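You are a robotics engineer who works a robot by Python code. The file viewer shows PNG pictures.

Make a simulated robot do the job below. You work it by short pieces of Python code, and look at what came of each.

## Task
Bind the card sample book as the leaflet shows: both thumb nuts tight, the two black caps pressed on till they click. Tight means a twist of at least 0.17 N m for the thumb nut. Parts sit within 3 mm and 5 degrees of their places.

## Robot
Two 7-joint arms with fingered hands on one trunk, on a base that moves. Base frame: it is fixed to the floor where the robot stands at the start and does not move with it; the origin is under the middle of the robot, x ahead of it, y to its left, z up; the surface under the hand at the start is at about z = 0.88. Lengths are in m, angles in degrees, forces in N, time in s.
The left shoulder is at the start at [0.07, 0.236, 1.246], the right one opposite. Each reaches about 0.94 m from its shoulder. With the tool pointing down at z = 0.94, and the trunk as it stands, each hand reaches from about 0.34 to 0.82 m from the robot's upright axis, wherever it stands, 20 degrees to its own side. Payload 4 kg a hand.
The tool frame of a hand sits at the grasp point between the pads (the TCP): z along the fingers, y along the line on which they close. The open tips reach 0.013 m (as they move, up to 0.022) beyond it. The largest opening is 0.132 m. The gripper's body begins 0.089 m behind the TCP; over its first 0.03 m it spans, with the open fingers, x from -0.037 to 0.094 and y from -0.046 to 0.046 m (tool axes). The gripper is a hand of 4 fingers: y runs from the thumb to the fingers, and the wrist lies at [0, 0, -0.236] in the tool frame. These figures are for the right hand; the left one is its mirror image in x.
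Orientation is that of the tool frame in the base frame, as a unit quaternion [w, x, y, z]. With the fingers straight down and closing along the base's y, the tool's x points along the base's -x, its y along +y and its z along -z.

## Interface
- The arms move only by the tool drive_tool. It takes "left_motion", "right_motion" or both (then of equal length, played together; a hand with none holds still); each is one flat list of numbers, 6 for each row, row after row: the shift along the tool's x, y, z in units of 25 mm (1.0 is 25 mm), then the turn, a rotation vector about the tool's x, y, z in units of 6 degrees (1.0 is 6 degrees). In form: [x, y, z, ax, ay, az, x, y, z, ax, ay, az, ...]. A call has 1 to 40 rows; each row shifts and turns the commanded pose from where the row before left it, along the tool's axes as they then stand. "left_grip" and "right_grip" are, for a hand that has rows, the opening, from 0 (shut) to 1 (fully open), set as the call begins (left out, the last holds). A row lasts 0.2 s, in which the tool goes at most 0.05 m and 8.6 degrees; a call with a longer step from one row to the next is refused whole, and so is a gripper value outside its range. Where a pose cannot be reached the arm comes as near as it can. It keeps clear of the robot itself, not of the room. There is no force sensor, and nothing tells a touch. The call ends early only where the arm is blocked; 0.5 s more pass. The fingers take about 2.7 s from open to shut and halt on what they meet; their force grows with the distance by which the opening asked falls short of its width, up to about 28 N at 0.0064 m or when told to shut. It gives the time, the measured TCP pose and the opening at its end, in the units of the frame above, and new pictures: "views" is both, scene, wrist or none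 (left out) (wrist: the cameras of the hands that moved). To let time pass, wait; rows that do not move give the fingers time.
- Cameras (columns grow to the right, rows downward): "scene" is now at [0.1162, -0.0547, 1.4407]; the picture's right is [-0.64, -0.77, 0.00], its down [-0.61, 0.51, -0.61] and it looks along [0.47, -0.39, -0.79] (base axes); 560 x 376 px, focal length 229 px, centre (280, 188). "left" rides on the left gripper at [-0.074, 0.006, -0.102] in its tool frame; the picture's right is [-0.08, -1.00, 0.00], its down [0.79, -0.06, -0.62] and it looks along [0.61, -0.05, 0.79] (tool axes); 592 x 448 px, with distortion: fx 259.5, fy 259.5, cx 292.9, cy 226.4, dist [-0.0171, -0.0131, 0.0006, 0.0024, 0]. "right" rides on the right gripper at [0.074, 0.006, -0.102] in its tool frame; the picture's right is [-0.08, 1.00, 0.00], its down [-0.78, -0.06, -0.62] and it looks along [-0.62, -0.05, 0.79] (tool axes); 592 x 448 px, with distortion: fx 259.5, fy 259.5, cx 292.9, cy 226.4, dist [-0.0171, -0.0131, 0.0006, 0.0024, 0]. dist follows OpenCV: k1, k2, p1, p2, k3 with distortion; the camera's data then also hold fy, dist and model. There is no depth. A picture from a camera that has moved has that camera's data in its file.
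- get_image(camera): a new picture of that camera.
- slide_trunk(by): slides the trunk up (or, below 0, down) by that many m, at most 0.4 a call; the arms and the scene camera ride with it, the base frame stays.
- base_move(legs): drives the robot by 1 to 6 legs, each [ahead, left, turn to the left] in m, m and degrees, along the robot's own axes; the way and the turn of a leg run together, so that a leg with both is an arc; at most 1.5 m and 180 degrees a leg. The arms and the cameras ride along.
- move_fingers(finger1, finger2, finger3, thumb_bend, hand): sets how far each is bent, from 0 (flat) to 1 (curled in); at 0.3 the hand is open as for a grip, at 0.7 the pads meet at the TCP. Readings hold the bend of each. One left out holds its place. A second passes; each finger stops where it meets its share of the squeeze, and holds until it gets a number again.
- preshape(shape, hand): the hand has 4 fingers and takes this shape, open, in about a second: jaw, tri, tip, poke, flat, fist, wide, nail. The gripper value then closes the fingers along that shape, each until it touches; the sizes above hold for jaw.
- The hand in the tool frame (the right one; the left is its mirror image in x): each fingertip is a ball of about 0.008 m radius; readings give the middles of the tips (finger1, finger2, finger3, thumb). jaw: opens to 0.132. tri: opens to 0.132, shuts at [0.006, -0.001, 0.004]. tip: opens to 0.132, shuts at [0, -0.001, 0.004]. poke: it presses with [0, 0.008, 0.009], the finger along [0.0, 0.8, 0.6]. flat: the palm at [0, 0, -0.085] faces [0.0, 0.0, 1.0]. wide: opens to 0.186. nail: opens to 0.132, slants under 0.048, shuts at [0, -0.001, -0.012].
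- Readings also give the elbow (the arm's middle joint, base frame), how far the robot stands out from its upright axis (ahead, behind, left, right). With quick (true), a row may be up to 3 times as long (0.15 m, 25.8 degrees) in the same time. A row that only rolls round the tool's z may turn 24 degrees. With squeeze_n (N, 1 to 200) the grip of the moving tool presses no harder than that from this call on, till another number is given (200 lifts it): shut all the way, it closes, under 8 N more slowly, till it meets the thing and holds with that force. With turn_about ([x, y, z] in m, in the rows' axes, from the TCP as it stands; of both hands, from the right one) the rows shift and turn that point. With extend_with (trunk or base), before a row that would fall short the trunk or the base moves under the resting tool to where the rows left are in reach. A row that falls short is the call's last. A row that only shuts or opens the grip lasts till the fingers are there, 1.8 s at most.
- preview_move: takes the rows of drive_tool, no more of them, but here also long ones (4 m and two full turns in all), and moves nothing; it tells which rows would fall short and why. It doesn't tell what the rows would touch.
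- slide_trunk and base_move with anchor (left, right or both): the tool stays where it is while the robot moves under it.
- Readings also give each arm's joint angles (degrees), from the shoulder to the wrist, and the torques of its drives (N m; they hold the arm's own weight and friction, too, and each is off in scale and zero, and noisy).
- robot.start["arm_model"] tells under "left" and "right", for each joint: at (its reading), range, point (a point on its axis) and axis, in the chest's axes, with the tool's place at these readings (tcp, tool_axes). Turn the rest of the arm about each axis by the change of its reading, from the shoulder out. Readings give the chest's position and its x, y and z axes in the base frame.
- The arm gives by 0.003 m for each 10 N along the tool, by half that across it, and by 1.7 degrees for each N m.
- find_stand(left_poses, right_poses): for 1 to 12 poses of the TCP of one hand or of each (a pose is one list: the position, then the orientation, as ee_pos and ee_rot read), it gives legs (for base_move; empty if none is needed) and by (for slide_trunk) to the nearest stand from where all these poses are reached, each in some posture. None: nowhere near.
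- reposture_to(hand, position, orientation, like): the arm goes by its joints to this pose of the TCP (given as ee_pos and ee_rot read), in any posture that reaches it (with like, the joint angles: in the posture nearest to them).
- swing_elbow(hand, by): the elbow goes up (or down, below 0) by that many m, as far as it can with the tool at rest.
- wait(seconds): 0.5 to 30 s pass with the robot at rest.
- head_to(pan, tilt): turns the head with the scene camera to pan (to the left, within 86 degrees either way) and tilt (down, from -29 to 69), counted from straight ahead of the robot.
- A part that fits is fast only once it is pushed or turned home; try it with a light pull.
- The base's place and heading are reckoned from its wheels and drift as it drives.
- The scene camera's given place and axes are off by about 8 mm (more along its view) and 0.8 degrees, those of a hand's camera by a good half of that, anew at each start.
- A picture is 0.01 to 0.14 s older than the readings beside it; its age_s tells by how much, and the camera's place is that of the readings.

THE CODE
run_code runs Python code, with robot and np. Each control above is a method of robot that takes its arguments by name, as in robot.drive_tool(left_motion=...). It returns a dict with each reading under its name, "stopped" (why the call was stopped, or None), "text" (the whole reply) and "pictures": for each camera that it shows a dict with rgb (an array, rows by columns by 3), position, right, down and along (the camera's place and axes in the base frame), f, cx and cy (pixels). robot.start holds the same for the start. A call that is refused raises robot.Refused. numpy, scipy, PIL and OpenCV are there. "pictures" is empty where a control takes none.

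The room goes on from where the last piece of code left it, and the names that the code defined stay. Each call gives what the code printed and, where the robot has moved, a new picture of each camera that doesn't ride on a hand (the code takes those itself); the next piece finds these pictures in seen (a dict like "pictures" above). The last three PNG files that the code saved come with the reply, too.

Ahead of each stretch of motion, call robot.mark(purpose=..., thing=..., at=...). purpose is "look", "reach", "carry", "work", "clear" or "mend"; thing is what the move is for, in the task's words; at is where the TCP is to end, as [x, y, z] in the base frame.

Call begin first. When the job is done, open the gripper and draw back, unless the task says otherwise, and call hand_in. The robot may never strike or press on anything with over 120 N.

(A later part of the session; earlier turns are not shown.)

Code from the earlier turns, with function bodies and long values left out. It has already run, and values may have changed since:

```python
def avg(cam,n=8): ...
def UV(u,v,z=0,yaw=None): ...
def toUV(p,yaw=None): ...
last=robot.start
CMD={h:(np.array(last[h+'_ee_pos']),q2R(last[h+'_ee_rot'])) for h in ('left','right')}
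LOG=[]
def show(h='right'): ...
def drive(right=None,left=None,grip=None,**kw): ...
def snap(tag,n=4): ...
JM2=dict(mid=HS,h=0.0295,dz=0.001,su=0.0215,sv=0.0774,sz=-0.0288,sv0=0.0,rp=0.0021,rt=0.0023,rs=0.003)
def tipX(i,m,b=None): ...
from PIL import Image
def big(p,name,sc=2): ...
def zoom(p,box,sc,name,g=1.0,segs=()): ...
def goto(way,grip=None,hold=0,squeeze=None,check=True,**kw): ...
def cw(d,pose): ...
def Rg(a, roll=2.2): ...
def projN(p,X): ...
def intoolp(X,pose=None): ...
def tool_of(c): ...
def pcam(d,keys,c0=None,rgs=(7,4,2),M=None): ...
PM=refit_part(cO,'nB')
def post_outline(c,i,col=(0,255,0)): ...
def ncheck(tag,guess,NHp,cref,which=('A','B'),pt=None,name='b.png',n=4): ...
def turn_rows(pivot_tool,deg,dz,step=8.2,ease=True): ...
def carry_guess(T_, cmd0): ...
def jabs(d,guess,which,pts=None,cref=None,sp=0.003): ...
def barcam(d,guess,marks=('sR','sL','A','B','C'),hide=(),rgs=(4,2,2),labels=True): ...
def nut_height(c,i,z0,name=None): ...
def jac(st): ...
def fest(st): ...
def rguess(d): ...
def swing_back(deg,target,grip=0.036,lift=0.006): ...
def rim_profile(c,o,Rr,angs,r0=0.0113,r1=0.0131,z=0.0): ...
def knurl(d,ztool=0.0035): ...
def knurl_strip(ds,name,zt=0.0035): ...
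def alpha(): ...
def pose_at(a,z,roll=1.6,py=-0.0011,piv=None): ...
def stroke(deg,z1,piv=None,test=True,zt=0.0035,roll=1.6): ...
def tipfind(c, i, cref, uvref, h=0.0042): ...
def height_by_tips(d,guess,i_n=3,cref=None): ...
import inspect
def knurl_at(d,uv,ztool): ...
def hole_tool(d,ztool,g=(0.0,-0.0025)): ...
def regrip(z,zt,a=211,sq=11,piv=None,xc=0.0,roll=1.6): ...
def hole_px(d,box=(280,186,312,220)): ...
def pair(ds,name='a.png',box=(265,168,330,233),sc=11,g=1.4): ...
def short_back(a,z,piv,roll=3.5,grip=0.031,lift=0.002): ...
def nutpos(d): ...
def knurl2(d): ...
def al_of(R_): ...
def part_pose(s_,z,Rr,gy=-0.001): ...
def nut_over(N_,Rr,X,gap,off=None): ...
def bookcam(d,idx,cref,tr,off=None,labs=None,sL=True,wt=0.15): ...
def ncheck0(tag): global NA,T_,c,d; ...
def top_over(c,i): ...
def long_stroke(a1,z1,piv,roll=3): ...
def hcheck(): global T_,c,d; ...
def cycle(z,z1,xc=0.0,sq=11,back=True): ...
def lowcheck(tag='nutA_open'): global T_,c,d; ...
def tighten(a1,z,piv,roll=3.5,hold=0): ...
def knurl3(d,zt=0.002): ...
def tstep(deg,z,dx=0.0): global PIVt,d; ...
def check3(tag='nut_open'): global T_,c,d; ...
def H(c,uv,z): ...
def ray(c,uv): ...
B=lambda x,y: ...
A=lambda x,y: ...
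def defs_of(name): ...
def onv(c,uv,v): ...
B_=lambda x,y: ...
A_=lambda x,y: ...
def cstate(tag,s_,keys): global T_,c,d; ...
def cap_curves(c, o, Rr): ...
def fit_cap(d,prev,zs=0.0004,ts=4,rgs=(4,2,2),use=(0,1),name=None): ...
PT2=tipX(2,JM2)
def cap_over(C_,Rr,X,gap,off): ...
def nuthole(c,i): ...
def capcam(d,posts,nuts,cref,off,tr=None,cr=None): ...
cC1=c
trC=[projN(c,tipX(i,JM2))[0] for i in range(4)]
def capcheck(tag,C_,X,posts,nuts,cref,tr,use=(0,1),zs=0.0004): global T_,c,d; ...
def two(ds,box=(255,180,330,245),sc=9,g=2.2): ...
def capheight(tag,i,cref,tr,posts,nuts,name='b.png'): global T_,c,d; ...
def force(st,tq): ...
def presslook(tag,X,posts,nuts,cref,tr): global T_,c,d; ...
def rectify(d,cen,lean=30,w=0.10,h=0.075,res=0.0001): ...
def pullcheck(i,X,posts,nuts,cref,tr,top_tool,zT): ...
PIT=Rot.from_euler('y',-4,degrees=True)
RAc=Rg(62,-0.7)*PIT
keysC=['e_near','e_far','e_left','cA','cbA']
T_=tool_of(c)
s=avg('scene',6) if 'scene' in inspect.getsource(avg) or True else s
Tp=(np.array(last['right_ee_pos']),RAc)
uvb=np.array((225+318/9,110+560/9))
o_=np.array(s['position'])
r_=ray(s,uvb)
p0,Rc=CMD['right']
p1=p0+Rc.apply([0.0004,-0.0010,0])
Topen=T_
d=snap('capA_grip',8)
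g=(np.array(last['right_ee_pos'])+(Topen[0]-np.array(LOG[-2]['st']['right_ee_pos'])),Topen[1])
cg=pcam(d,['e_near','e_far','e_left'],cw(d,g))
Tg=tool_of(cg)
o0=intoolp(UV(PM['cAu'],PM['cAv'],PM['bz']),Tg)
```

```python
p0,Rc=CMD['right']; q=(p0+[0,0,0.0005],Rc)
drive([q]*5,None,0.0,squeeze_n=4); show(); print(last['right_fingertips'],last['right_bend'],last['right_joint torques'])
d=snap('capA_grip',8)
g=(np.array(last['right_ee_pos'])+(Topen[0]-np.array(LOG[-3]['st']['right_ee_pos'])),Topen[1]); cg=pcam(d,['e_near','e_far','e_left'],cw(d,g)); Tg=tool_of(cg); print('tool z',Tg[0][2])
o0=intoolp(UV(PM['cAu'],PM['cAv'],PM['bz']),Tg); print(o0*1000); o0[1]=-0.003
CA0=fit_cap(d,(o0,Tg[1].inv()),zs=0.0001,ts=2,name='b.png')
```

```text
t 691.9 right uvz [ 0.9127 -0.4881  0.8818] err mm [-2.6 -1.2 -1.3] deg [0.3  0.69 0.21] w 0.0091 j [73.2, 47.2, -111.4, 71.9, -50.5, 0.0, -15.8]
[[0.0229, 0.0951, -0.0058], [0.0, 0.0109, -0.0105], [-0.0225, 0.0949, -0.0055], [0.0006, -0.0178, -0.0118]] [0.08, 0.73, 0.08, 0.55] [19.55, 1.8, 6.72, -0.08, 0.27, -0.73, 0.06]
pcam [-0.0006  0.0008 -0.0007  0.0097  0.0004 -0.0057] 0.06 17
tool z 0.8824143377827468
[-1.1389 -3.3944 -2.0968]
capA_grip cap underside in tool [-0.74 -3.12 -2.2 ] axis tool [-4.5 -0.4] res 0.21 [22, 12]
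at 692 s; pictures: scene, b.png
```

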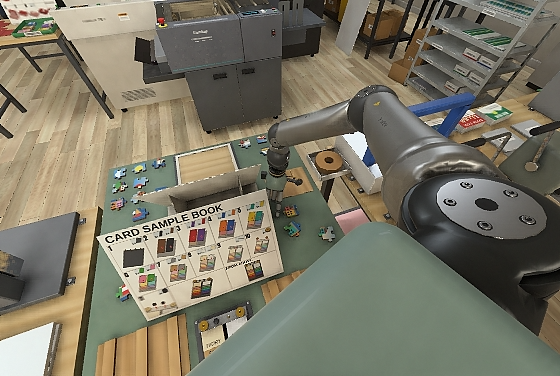

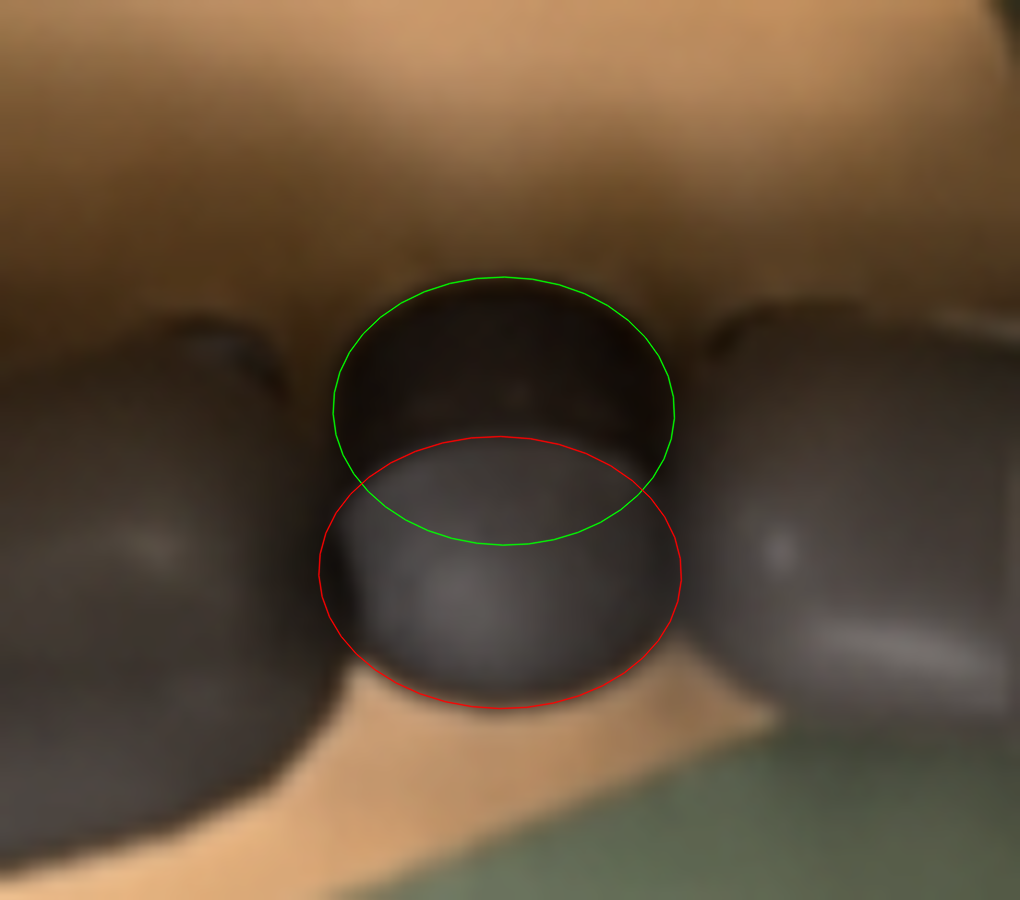

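```python
robot.mark(purpose='carry',thing='black cap',at=[float(x_) for x_ in UV(0.541,-0.224,0.912)])
p0,Rc=CMD['right']
drive([(p0+UV(du,dv,z),Rc) for du,dv,z in ((0,0,0.002),(0,0,0.007),(0,-0.0005,0.014),(0,-0.003,0.021),(-0.001,-0.008,0.027))]); show(); print(last['right_fingertips'],last['right_bend'])
d=snap('capA_lift',8); CA=fit_cap(d,CA0,name='b.png')
```

```text
t 693.3 right uvz [ 0.9149 -0.4958  0.909 ] err mm [ 0.6 -0.9 -1.1] deg [0.05 0.07 0.29] w 0.0091 j [76.0, 50.5, -110.6, 76.6, -53.2, -1.3, -15.3]
[[0.0228, 0.0899, -0.0018], [0.0, 0.0109, -0.0105], [-0.0237, 0.0904, -0.0015], [0.0006, -0.0178, -0.0118]] [0.13, 0.73, 0.12, 0.55]
capA_lift cap underside in tool [-0.41 -3.2  -2.83] axis tool [-4.3  0.9] res 0.07 [22, 12]
at 693 s; pictures: scene, b.png
```

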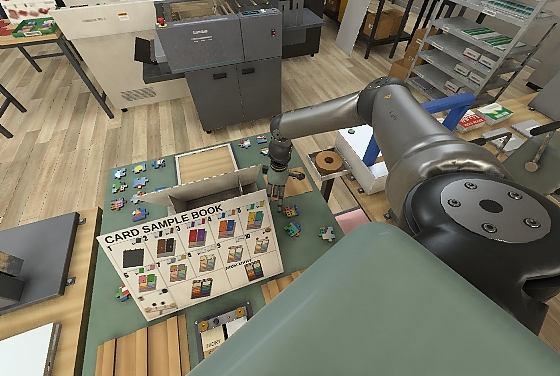

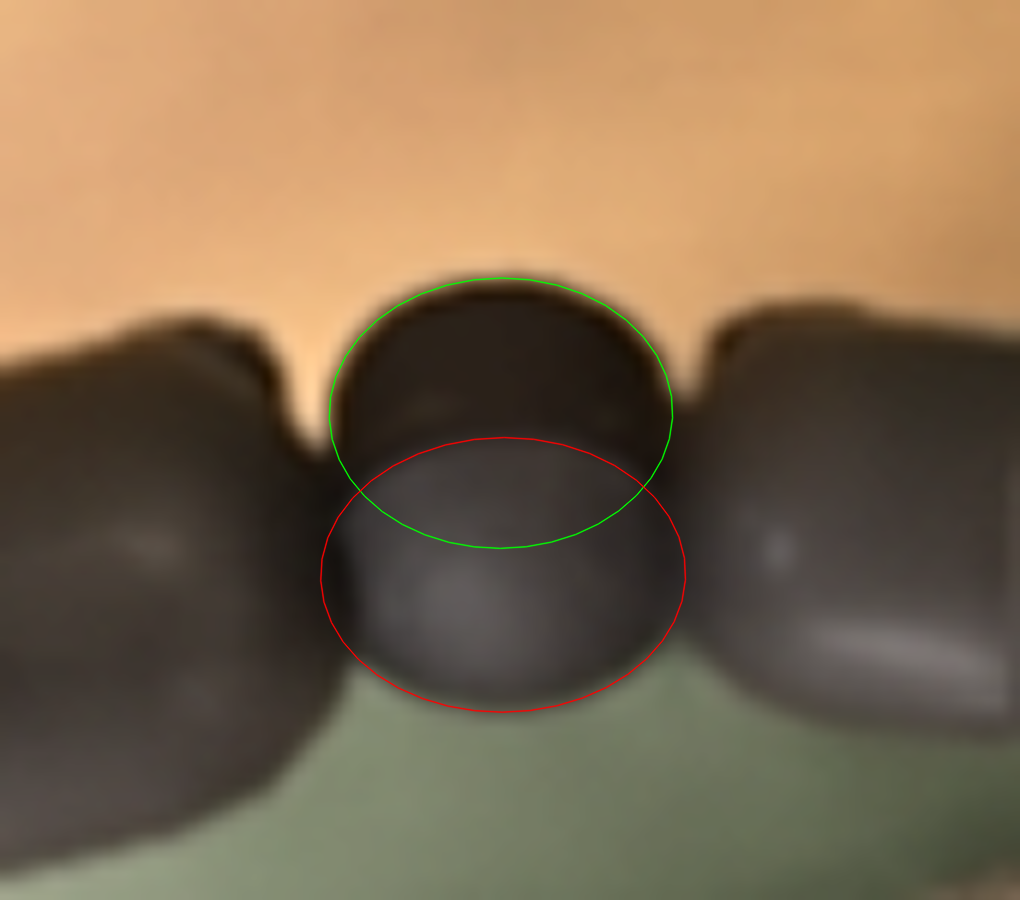

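```python
CA=(np.array([-0.00055,-0.00315,-0.0025]),CA0[1]); RC2=Rg(103,-0.7)*PIT; PT2r=PT2+UV(0.0001,0,0)
hov=cap_over(CA,RC2,PT2r,0.017,UV(0.0018,-0.0034,-0.0018)); print(toUV(hov[0]))
way=[(UV(0.90,-0.535,0.935),Rg(66,-0.7)*PIT),(UV(0.80,-0.57,0.95),Rg(80,-0.7)*PIT),(UV(0.65,-0.545,0.952),Rg(94,-0.7)*PIT),(UV(0.555,-0.43,0.953),Rg(102,-0.7)*PIT),(UV(0.54,-0.32,0.953),RC2),(hov[0]+UV(0,-0.012,0.008),RC2),hov]
goto(way,rad=0.05,vmax=0.04,acc=0.01,vend=0.005,wmax=8)
d=snap('capA_hov',8); CAh=fit_cap(d,CA,name='b.png'); big(d['p'],'a.png',2); print(last['right_fingertips'])
```

```text
[ 0.5398 -0.2247  0.9338]
t 698.5 right uvz [ 0.5387 -0.2273  0.9319] err mm [-1.  -2.6 -1.9] deg [ 0.04  0.03 -0.05] w 0.009 j [69.8, 12.0, -111.8, 116.4, -71.1, -31.5, 19.1]
capA_hov cap underside in tool [-0.19 -3.44 -2.76] axis tool [-5.   0.6] res 0.07 [22, 12]
[[0.0228, 0.0899, -0.0018], [0.0, 0.0109, -0.0105], [-0.0237, 0.0904, -0.0015], [0.0006, -0.0178, -0.0118]]
at 698 s; pictures: scene, b.png, a.png
```

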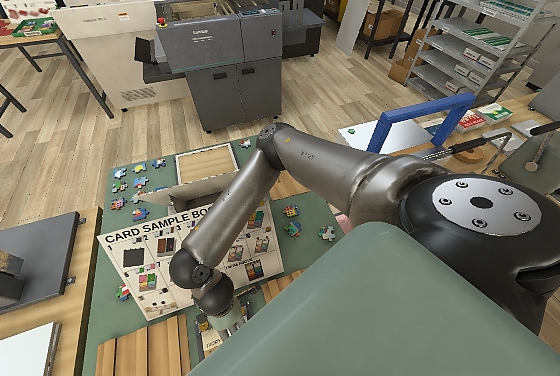

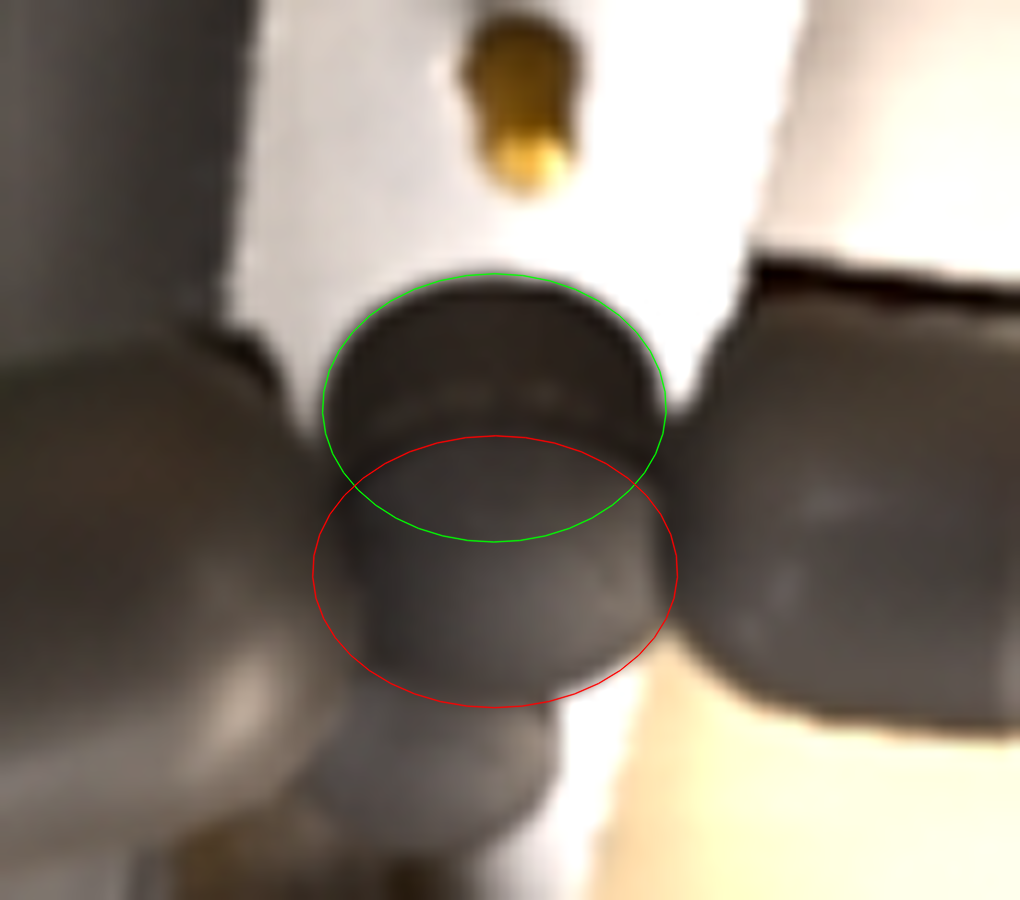

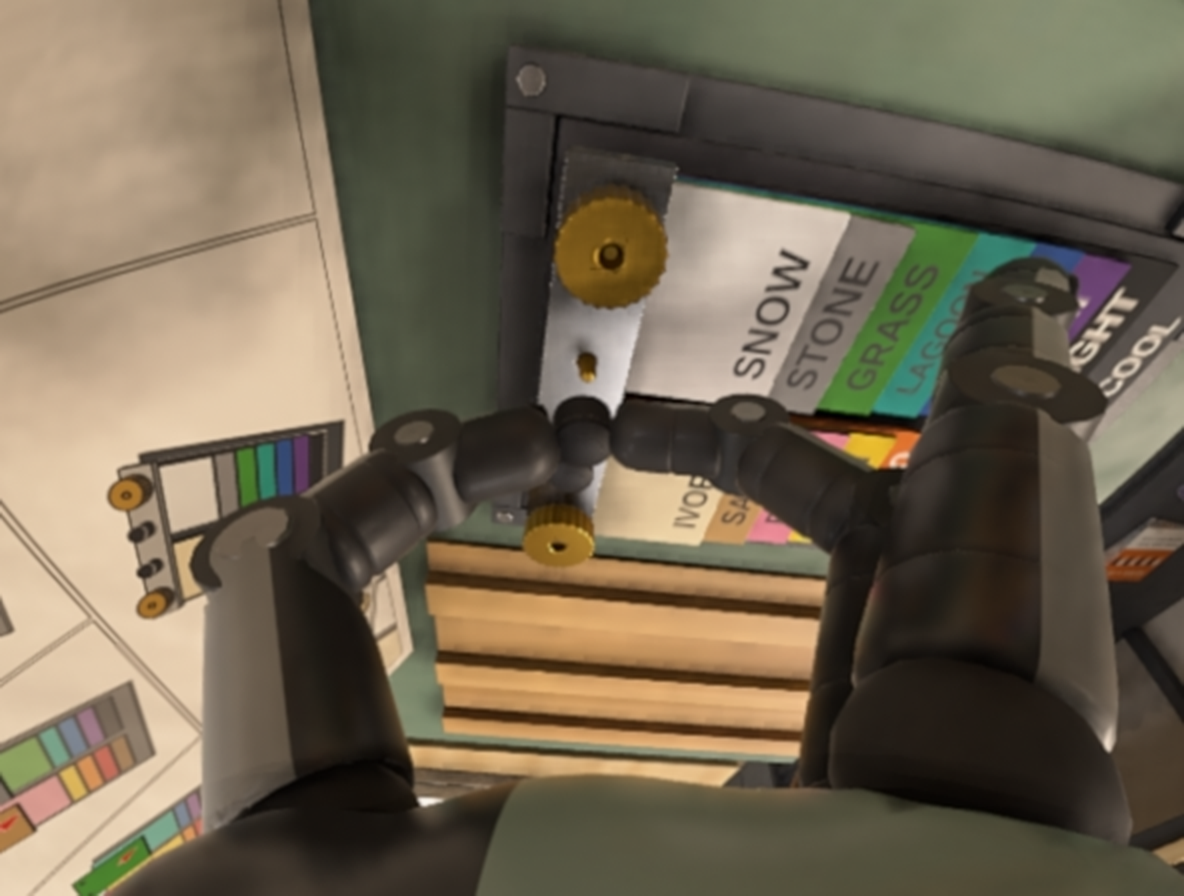

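```python
print(CAh, PT2r, toUV(PT2r))
```

```text
(array([-0.0002, -0.0034, -0.0028]), Rotation.from_matrix(array([[-0.6409, -0.7626, -0.0873],
                            [-0.7661,  0.6426,  0.0112],
                            [ 0.0476,  0.074 , -0.9961]]))) [ 0.4854 -0.3353  0.9176] [ 0.5445 -0.227   0.9176]
at 698 s; pictures: none, as the robot has not moved
```

```python
c,T_=capcam(d,(2,),(0,3),cC1,UV(0.003,-0.002,0),trC,cC1)
und=T_[0]+T_[1].apply(CAh[0]); print((toUV(und-PT2r)*1000).round(2), (toUV(tipX(2,JM2)-PT2r)*1000).round(2))
print('tilt',np.degrees(toUV((T_[1]*CAh[1]).apply([0,0,1]))[:2]).round(1))
zoom(c,(255,150,335,230),10,'a.png',2.0,post_outline(c,2))
big(c,'b.png') if False else None
Image.fromarray(c['rgb']).resize((1184,896)).save('b.png')
```

```text
capcam 8 11 [[-0.2, 1.7], [0.3, -0.1], [-0.0, -0.2]] 0.24 model-read [ 3.6 -0.6  1. ] model-cmd [ 2.5 -3.2 -0.9] [ 0.03 -0.09  0.25]
[ 1.1  -0.11 18.16] [-0.1 -0.   0. ]
tilt [-1.6  0.6]
at 698 s; pictures: a.png, b.png
```

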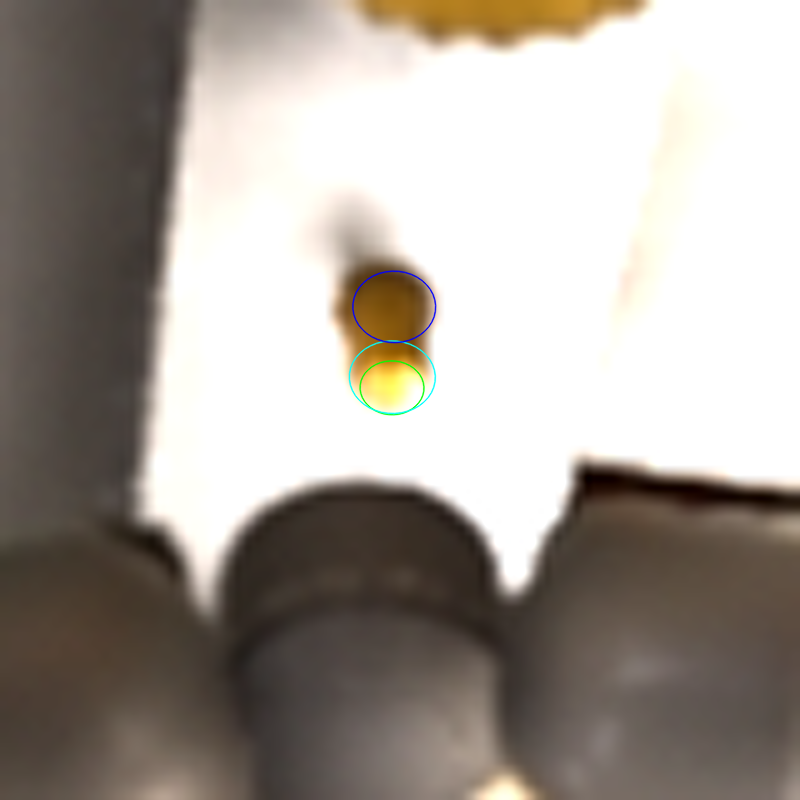

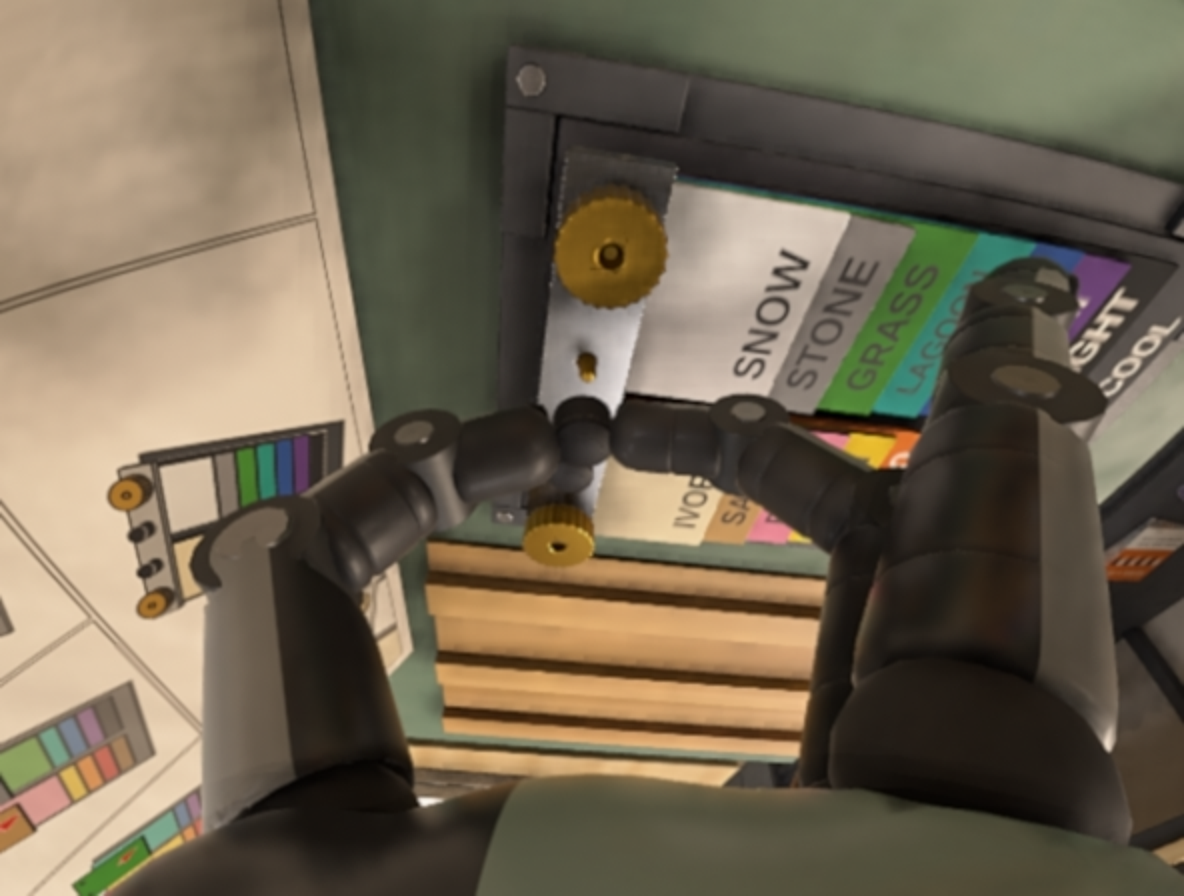

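```python
c,T_=capcam(d,(),(0,3),cC1,UV(0.003,-0.002,0),trC,cC1)
und=T_[0]+T_[1].apply(CAh[0]); off_=toUV(und-PT2r); print((off_*1000).round(2))
cC2=c; trC2=[projN(c,tipX(i,JM2))[0] for i in range(4)]
p0,Rc=CMD['right']; p1=p0+UV(-off_[0]+0.0006,-off_[1]+0.0006,-(off_[2]-0.0032))
drive([(p0+(p1-p0)*b,Rc) for b in (0.2,0.55,0.85,1,1)]); show()
Cn=capcheck('capA_3',CAh,PT2r,(),(0,3),cC2,trC2,use=(0,),zs=0.0002)
zoom(c,(255,160,335,240),10,'a.png',2.0,post_outline(c,2))
```

```text
capcam 8 10 [[0.2, 0.0], [-0.1, -0.0]] 0.25 model-read [ 3.5 -0.6  0.8] model-cmd [ 2.5 -3.2 -1.1] [ 0.1  -0.    0.25]
[ 1.06 -0.1  17.92]
t 699.7 right uvz [ 0.5373 -0.2263  0.9193] err mm [-2.  -2.3  0.2] deg [0.04 0.02 0.11] w 0.009 j [68.2, 12.1, -112.9, 114.6, -69.4, -32.8, 16.9]
capA_3 cap underside in tool [-0.16 -3.46 -2.76] axis tool [-4.3  1.6] res 0.02 [17, 0]
capcam 6 8 [[0.2, 0.0], [-0.1, -0.1]] 0.14 model-read [ 3.6 -3.2 -1.3] model-cmd [ 1.6 -5.5 -1. ] [ 0.06 -0.09  0.27]
underside-tip [-0.26 -1.76  3.29] tool [ 1.41  0.61 -3.41] tilt uv [-2.4 -0.3] [15.74, -3.48, 7.28, 5.16, 0.08, 0.01, 0.13] [[0.0228, 0.0899, -0.0018], [0.0, 0.0109, -0.0105], [-0.0237, 0.0904, -0.0015], [0.0006, -0.0178, -0.0118]]
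at 700 s; pictures: scene, b.png, a.png
```

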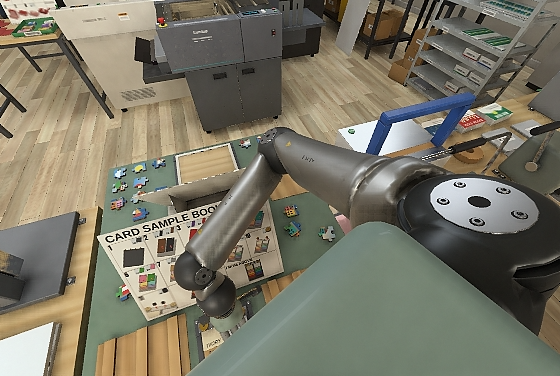

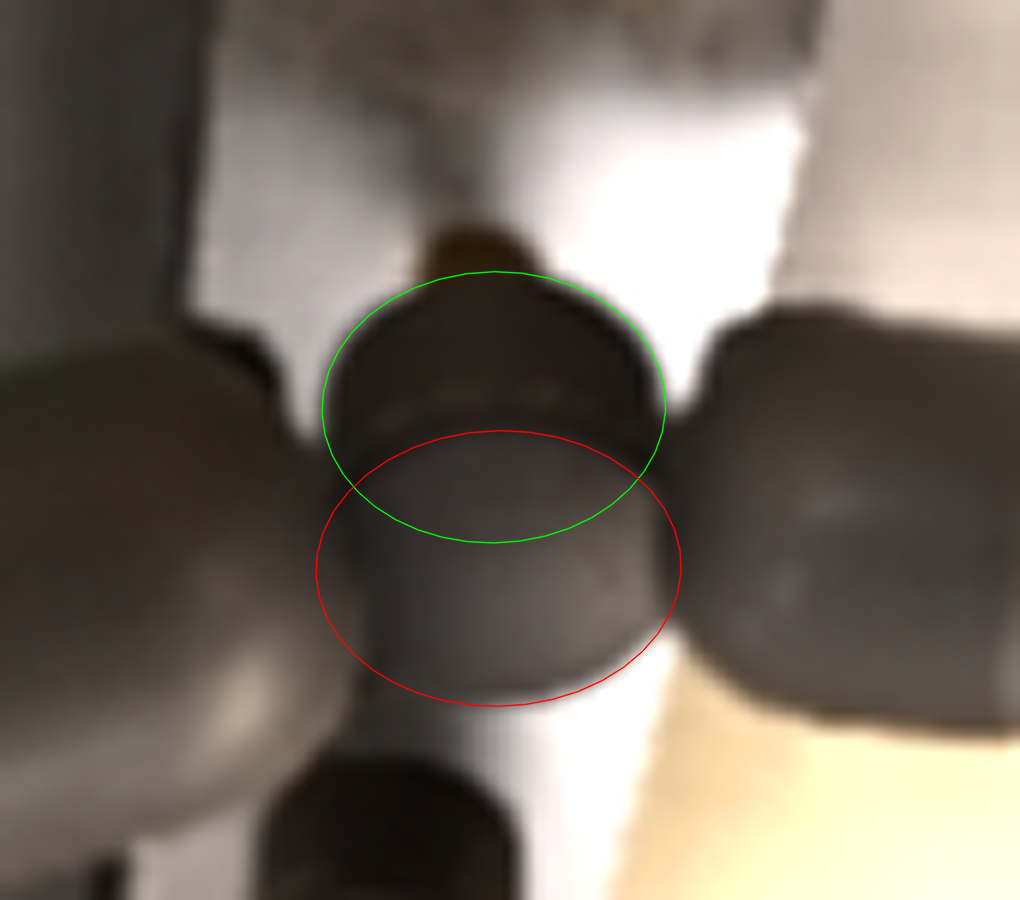

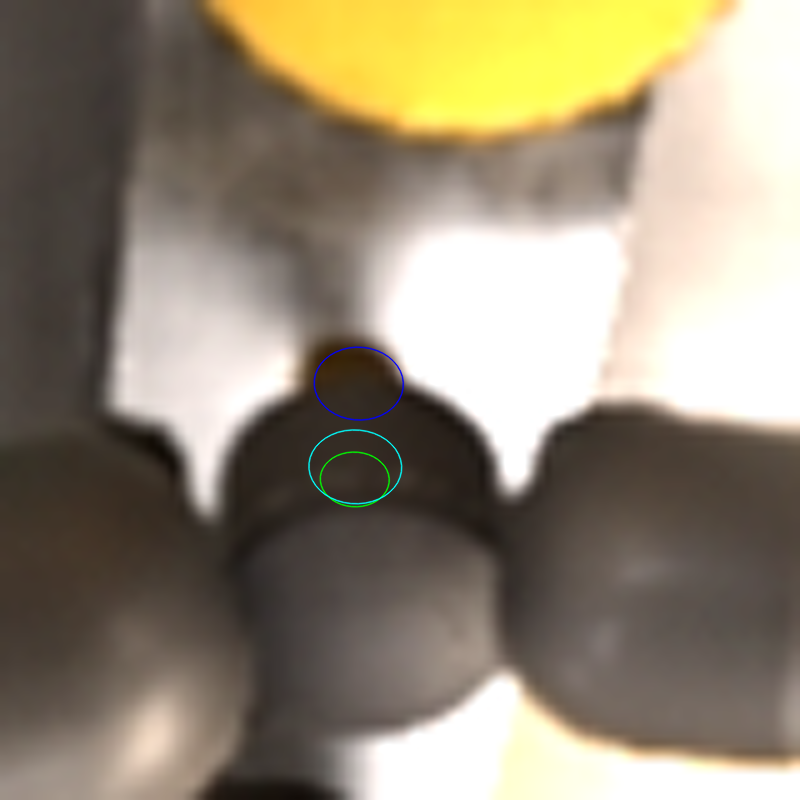

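```python
p0,Rc=CMD['right']; p1=p0+UV(0.0003,0.0015,-0.0012)
drive([(p0+(p1-p0)*b,Rc) for b in (0.6,1,1)]); show()
Cn=capcheck('capA_2',CAh,PT2r,(),(0,3),cC2,trC2,use=(0,),zs=0.0002)
zoom(c,(255,160,335,240),10,'a.png',2.0,post_outline(c,2))
```

```text
t 700.4 right uvz [ 0.537 -0.226  0.918] err mm [-2.6 -3.5  0.1] deg [0.1  0.12 0.03] w 0.009 j [68.2, 12.0, -112.8, 114.3, -69.3, -32.7, 16.7]
capA_2 cap underside in tool [-0.18 -3.46 -2.75] axis tool [-3.6  1.5] res 0.05 [18, 0]
capcam 7 9 [[0.3, 0.0], [-0.1, -0.0]] 0.19 model-read [ 3.9 -1.8 -1.2] model-cmd [ 1.4 -5.3 -1.1] [ 0.08 -0.03  0.26]
underside-tip [-0.22  0.05  2.02] tool [-0.24  0.18 -2.01] tilt uv [-2. -1.] [15.88, -3.14, 7.41, 5.62, 0.1, 0.03, 0.12] [[0.0228, 0.0899, -0.0018], [0.0, 0.0109, -0.0105], [-0.0237, 0.0904, -0.0015], [0.0006, -0.0178, -0.0118]]
at 700 s; pictures: scene, b.png, a.png
```

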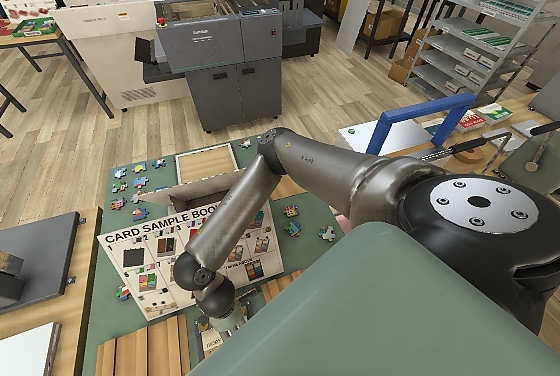

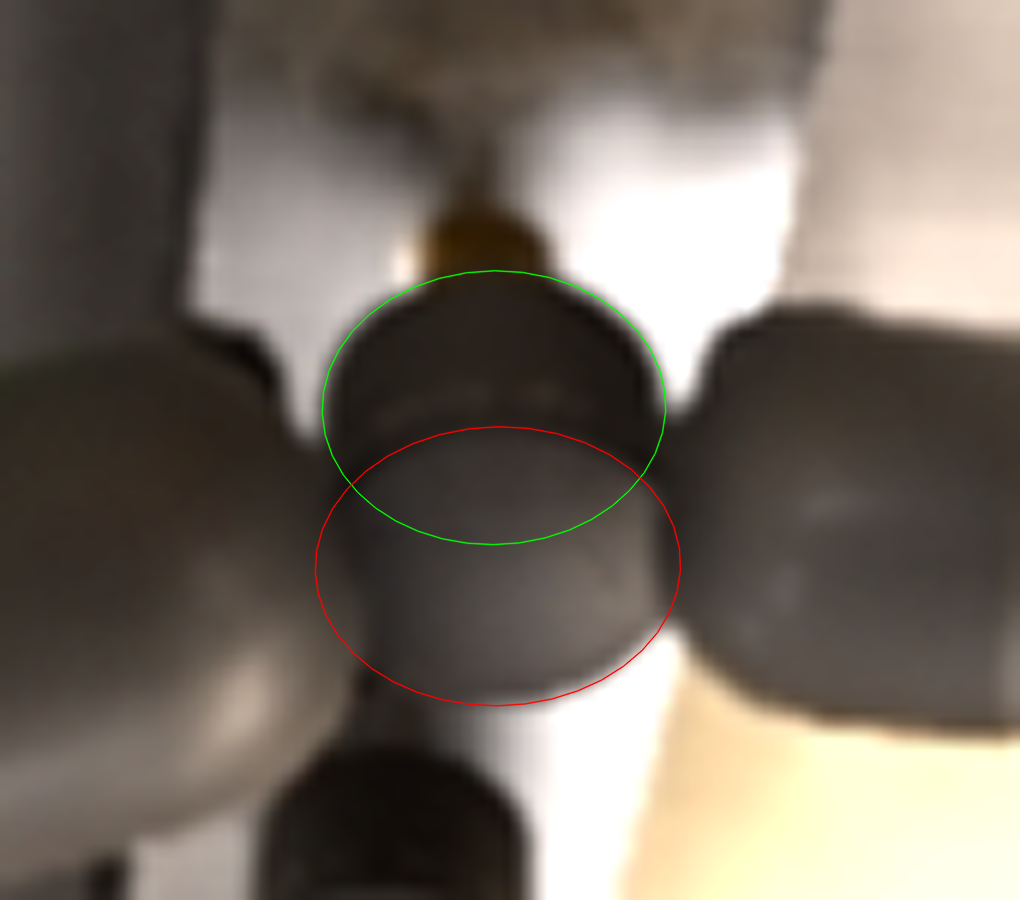

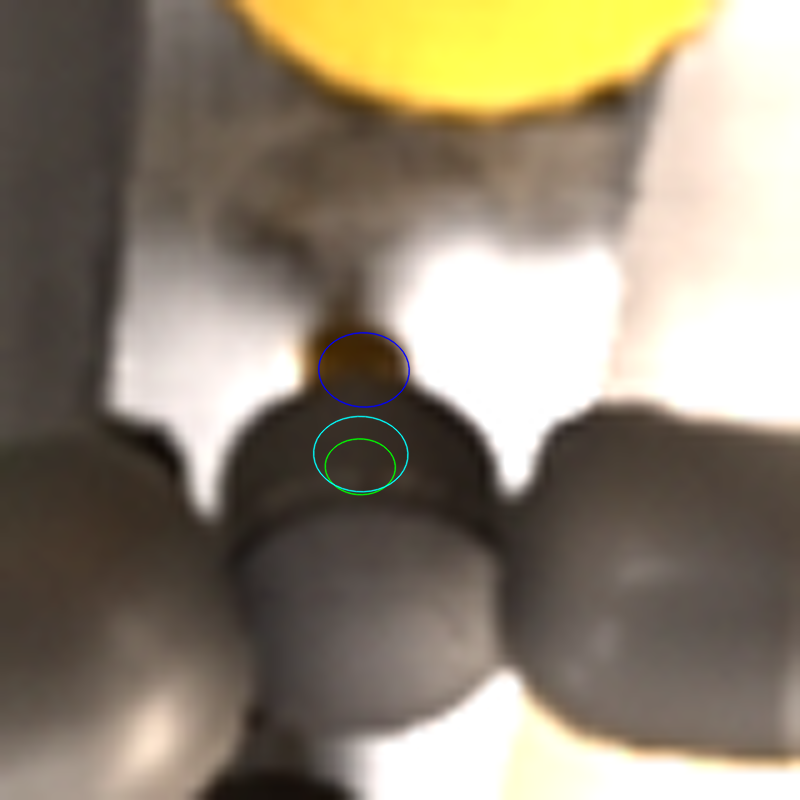

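```python
p0,Rc=CMD['right']; p1=p0+UV(0.0003,0.0001,-0.005)
drive([(p0+(p1-p0)*b,Rc) for b in (0.3,0.65,1,1)]); show()
Cn=capcheck('capA_on',CAh,PT2r,(),(0,3),cC2,trC2,use=(0,),zs=0.0006)
zoom(c,(255,160,335,240),10,'a.png',2.0,post_outline(c,2))
```

```text
t 701.5 right uvz [ 0.5382 -0.2263  0.9116] err mm [-1.7 -4.  -1.3] deg [ 0.14 -0.04  0.19] w 0.009 j [67.8, 12.0, -113.1, 113.5, -68.6, -32.9, 15.8]
capA_on cap underside in tool [-0.62 -3.48 -2.61] axis tool [-1.3  1.7] res 0.06 [22, 0]
capcam 6 8 [[0.1, 0.0], [-0.1, 0.0]] 0.08 model-read [ 3.2 -1.6  1.1] model-cmd [ 1.5 -5.5 -0.2] [ 0.04 -0.07  0.31]
underside-tip [ 0.17  0.3  -2.16] tool [-0.1  -0.21  2.18] tilt uv [-1.8 -3.2] [15.62, -3.47, 7.44, 5.14, 0.13, 0.14, 0.07] [[0.0228, 0.0899, -0.0018], [0.0, 0.0109, -0.0105], [-0.0237, 0.0904, -0.0015], [0.0006, -0.0178, -0.0118]]
at 701 s; pictures: scene, b.png, a.png
```

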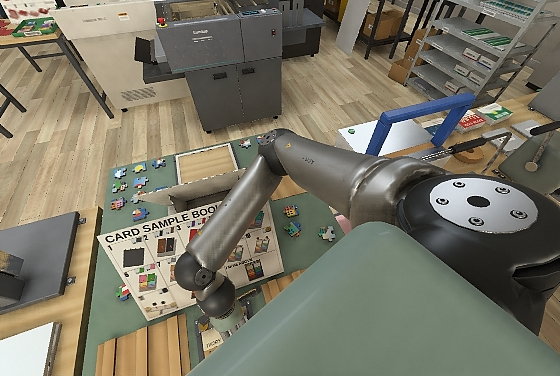

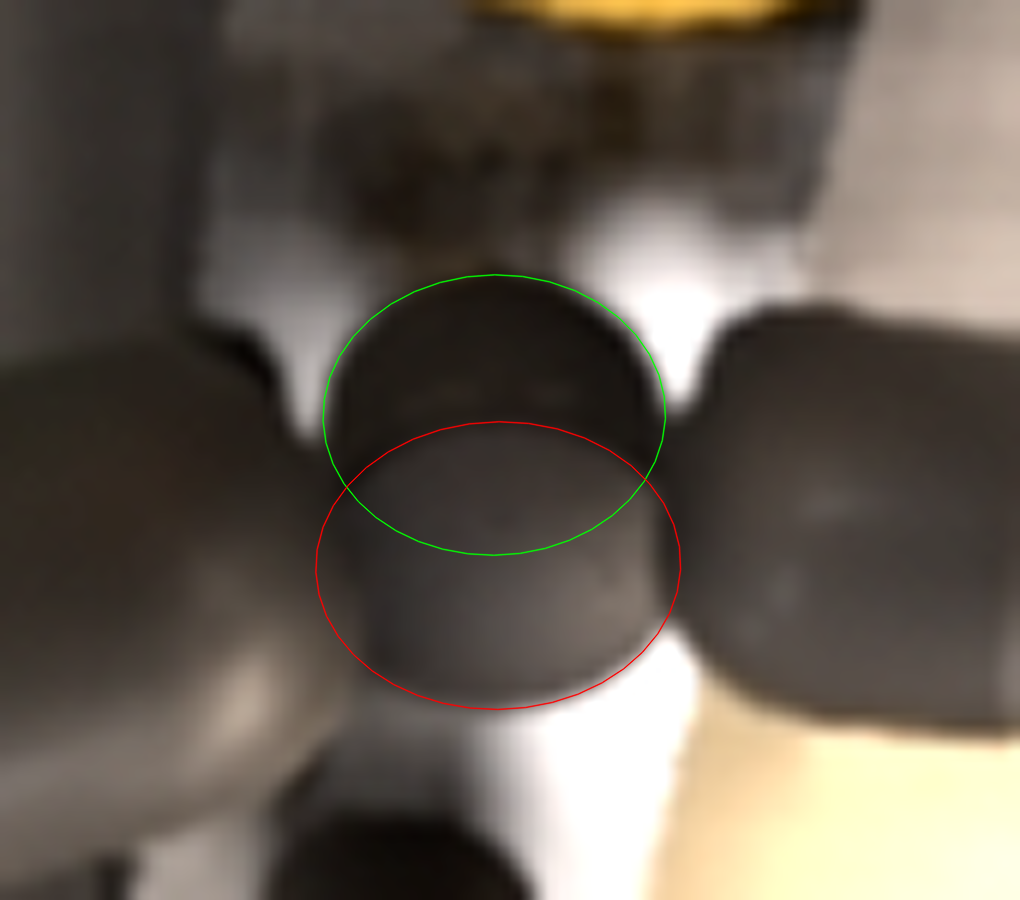

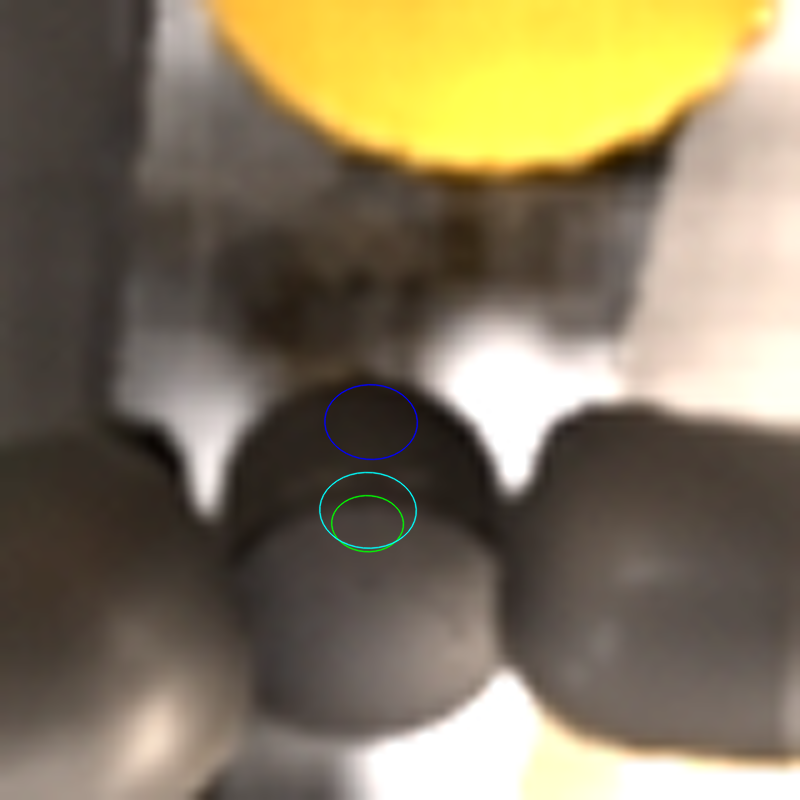

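```python
p0,Rc=CMD['right']; p1=p0+UV(0.0,0.0,-0.0045)
drive([(p0+(p1-p0)*b,Rc) for b in (0.35,0.7,1,1)]); show()
Cn=capcheck('capA_on2',Cn,PT2r,(),(0,3),cC2,trC2,use=(0,),zs=0.002)
o=capheight('capA_on2h',2,cC2,trC2,(),(0,3),name='a.png')
print(toUV(CMD['right'][0]))
```

```text
t 702.3 right uvz [ 0.5388 -0.2258  0.9094] err mm [-1.1 -3.4  1. ] deg [0.04 0.02 0.19] w 0.0091 j [67.4, 12.1, -113.3, 112.9, -68.0, -33.2, 15.0]
capA_on2 cap underside in tool [-1.7  -3.54  0.56] axis tool [2.2 6.5] res 0.22 [12, 0]
capcam 5 7 [[0.2, 0.0], [-0.0, -0.0]] 0.1 model-read [ 3.  -1.4 -1.3] model-cmd [ 1.9 -4.8 -0.3] [ 0.07 -0.1   0.33]
underside-tip [ 0.35  2.37 -9.86] tool [-1.52 -0.74 10.01] tilt uv [-5.7 -7.7] [15.47, -2.36, 6.98, 5.25, 0.03, 0.06, 0.08] [[0.0228, 0.0899, -0.0018], [0.0, 0.0109, -0.0105], [-0.0237, 0.0904, -0.0015], [0.0006, -0.0178, -0.0118]]
capcam 5 7 [[0.2, 0.0], [-0.0, -0.0]] 0.11 model-read [ 3.  -1.4 -1.3] model-cmd [ 1.9 -4.8 -0.3] [ 0.07 -0.1   0.33]
cap underside over bar 2.54 side -0.27 [np.float64(-0.13), np.float64(-0.07), np.float64(-0.18)] [12, 14, 12] top in tool [ -0.5  -3.  -13.7] TCP z 0.9081 [15.47, -2.36, 6.98, 5.25, 0.03, 0.06, 0.08] [[0.0228, 0.0899, -0.0018], [0.0, 0.0109, -0.0105], [-0.0237, 0.0904, -0.0015], [0.0006, -0.0178, -0.0118]]
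[ 0.5399 -0.2224  0.9084]
at 702 s; pictures: scene, b.png, a.png
```

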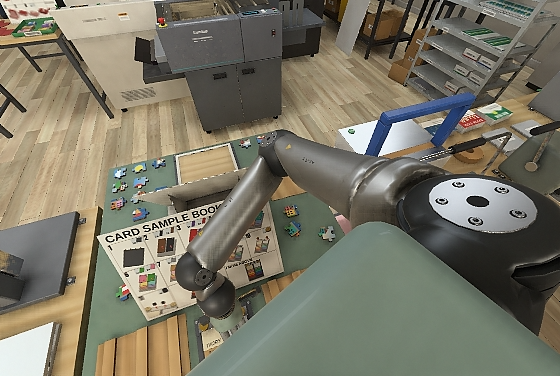

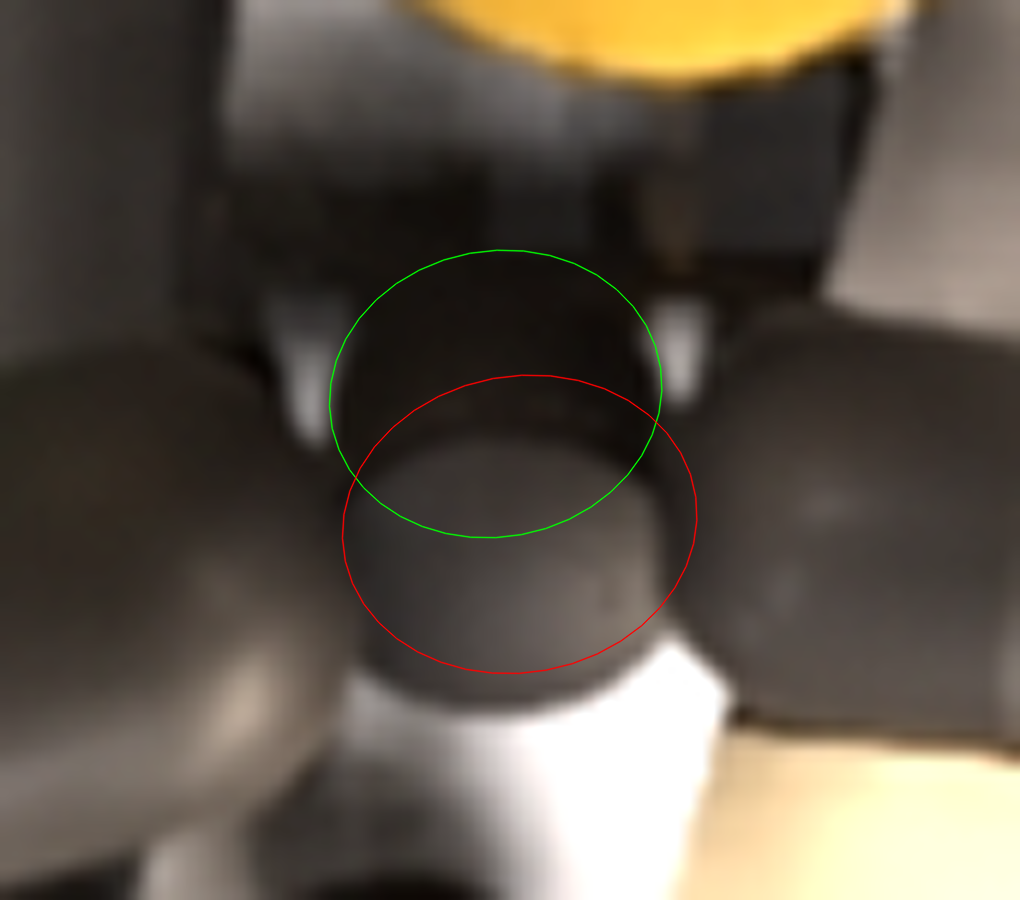

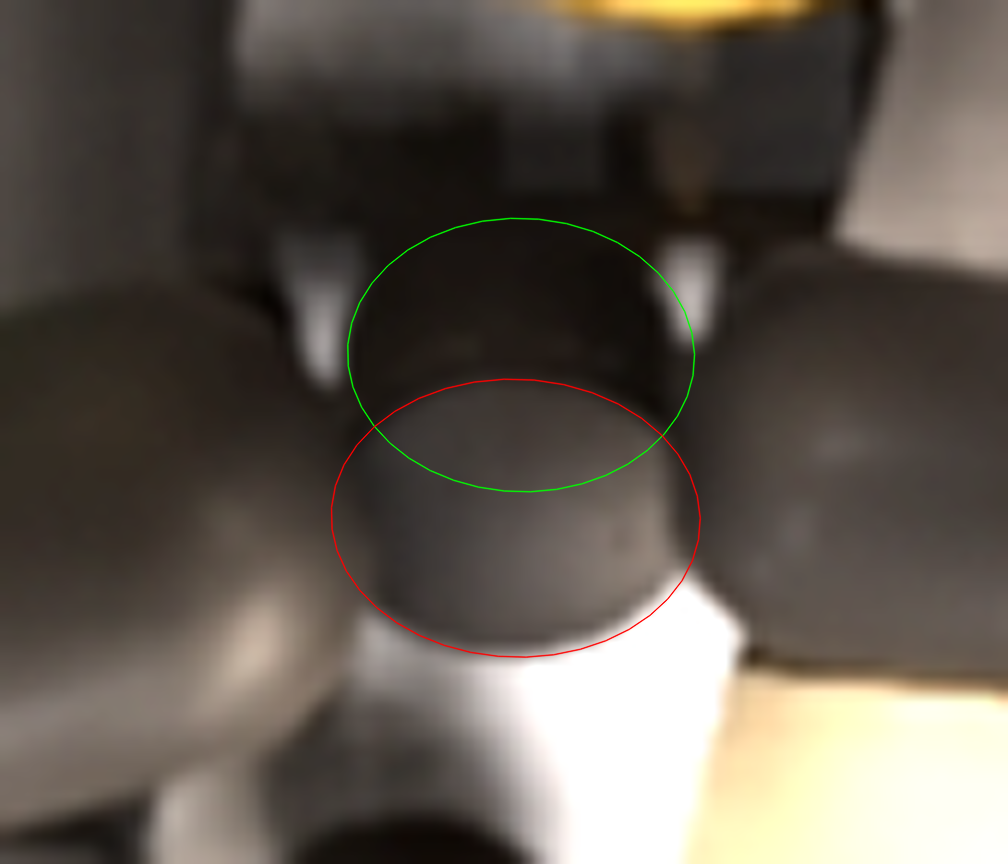

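```python
robot.mark(purpose='reach',thing='black cap',at=[float(x) for x in CMD['right'][0]+[0,0,0.017]])
p0,Rc=CMD['right']; sh=Rc.apply([0,-0.0017,0]); sh[2]=0
drive([(p0,Rc),(p0,Rc),(p0+[0,0,0.002],Rc),(p0+sh*0.4+[0,0,0.008],Rc),(p0+sh*0.8+[0,0,0.014],Rc),(p0+sh+[0,0,0.017],Rc)],None,0.020/0.132); show()
o=capheight('capA_rest',2,cC2,trC2,(),(0,3),name='a.png')
Image.fromarray(c['rgb']).resize((1184,896)).save('b.png')
```

```text
t 704.9 right uvz [ 0.5408 -0.225   0.9255] err mm [-0.8 -3.   0.1] deg [0.04 0.02 0.19] w 0.0192 j [69.0, 12.3, -112.0, 115.0, -70.2, -31.9, 17.3]
capcam 8 10 [[0.2, 0.0], [-0.1, -0.1]] 0.05 model-read [ 3.4 -1.8 -1. ] model-cmd [ 2.7 -4.8 -0.9] [ 0.08 -0.03  0.31]
cap underside over bar 2.33 side -0.10 [np.float64(0.04), np.float64(-0.18), np.float64(-0.53)] [22, 14, 12] top in tool [ 0.5 -0.3  2.8] TCP z 0.9245 [16.02, -3.22, 7.41, 5.07, 0.12, 0.06, 0.12] [[0.0237, 0.1012, -0.01], [0.0003, 0.0176, -0.0101], [-0.0225, 0.0995, -0.0089], [0.0003, -0.0202, -0.0126]]
at 705 s; pictures: scene, a.png, b.png
```

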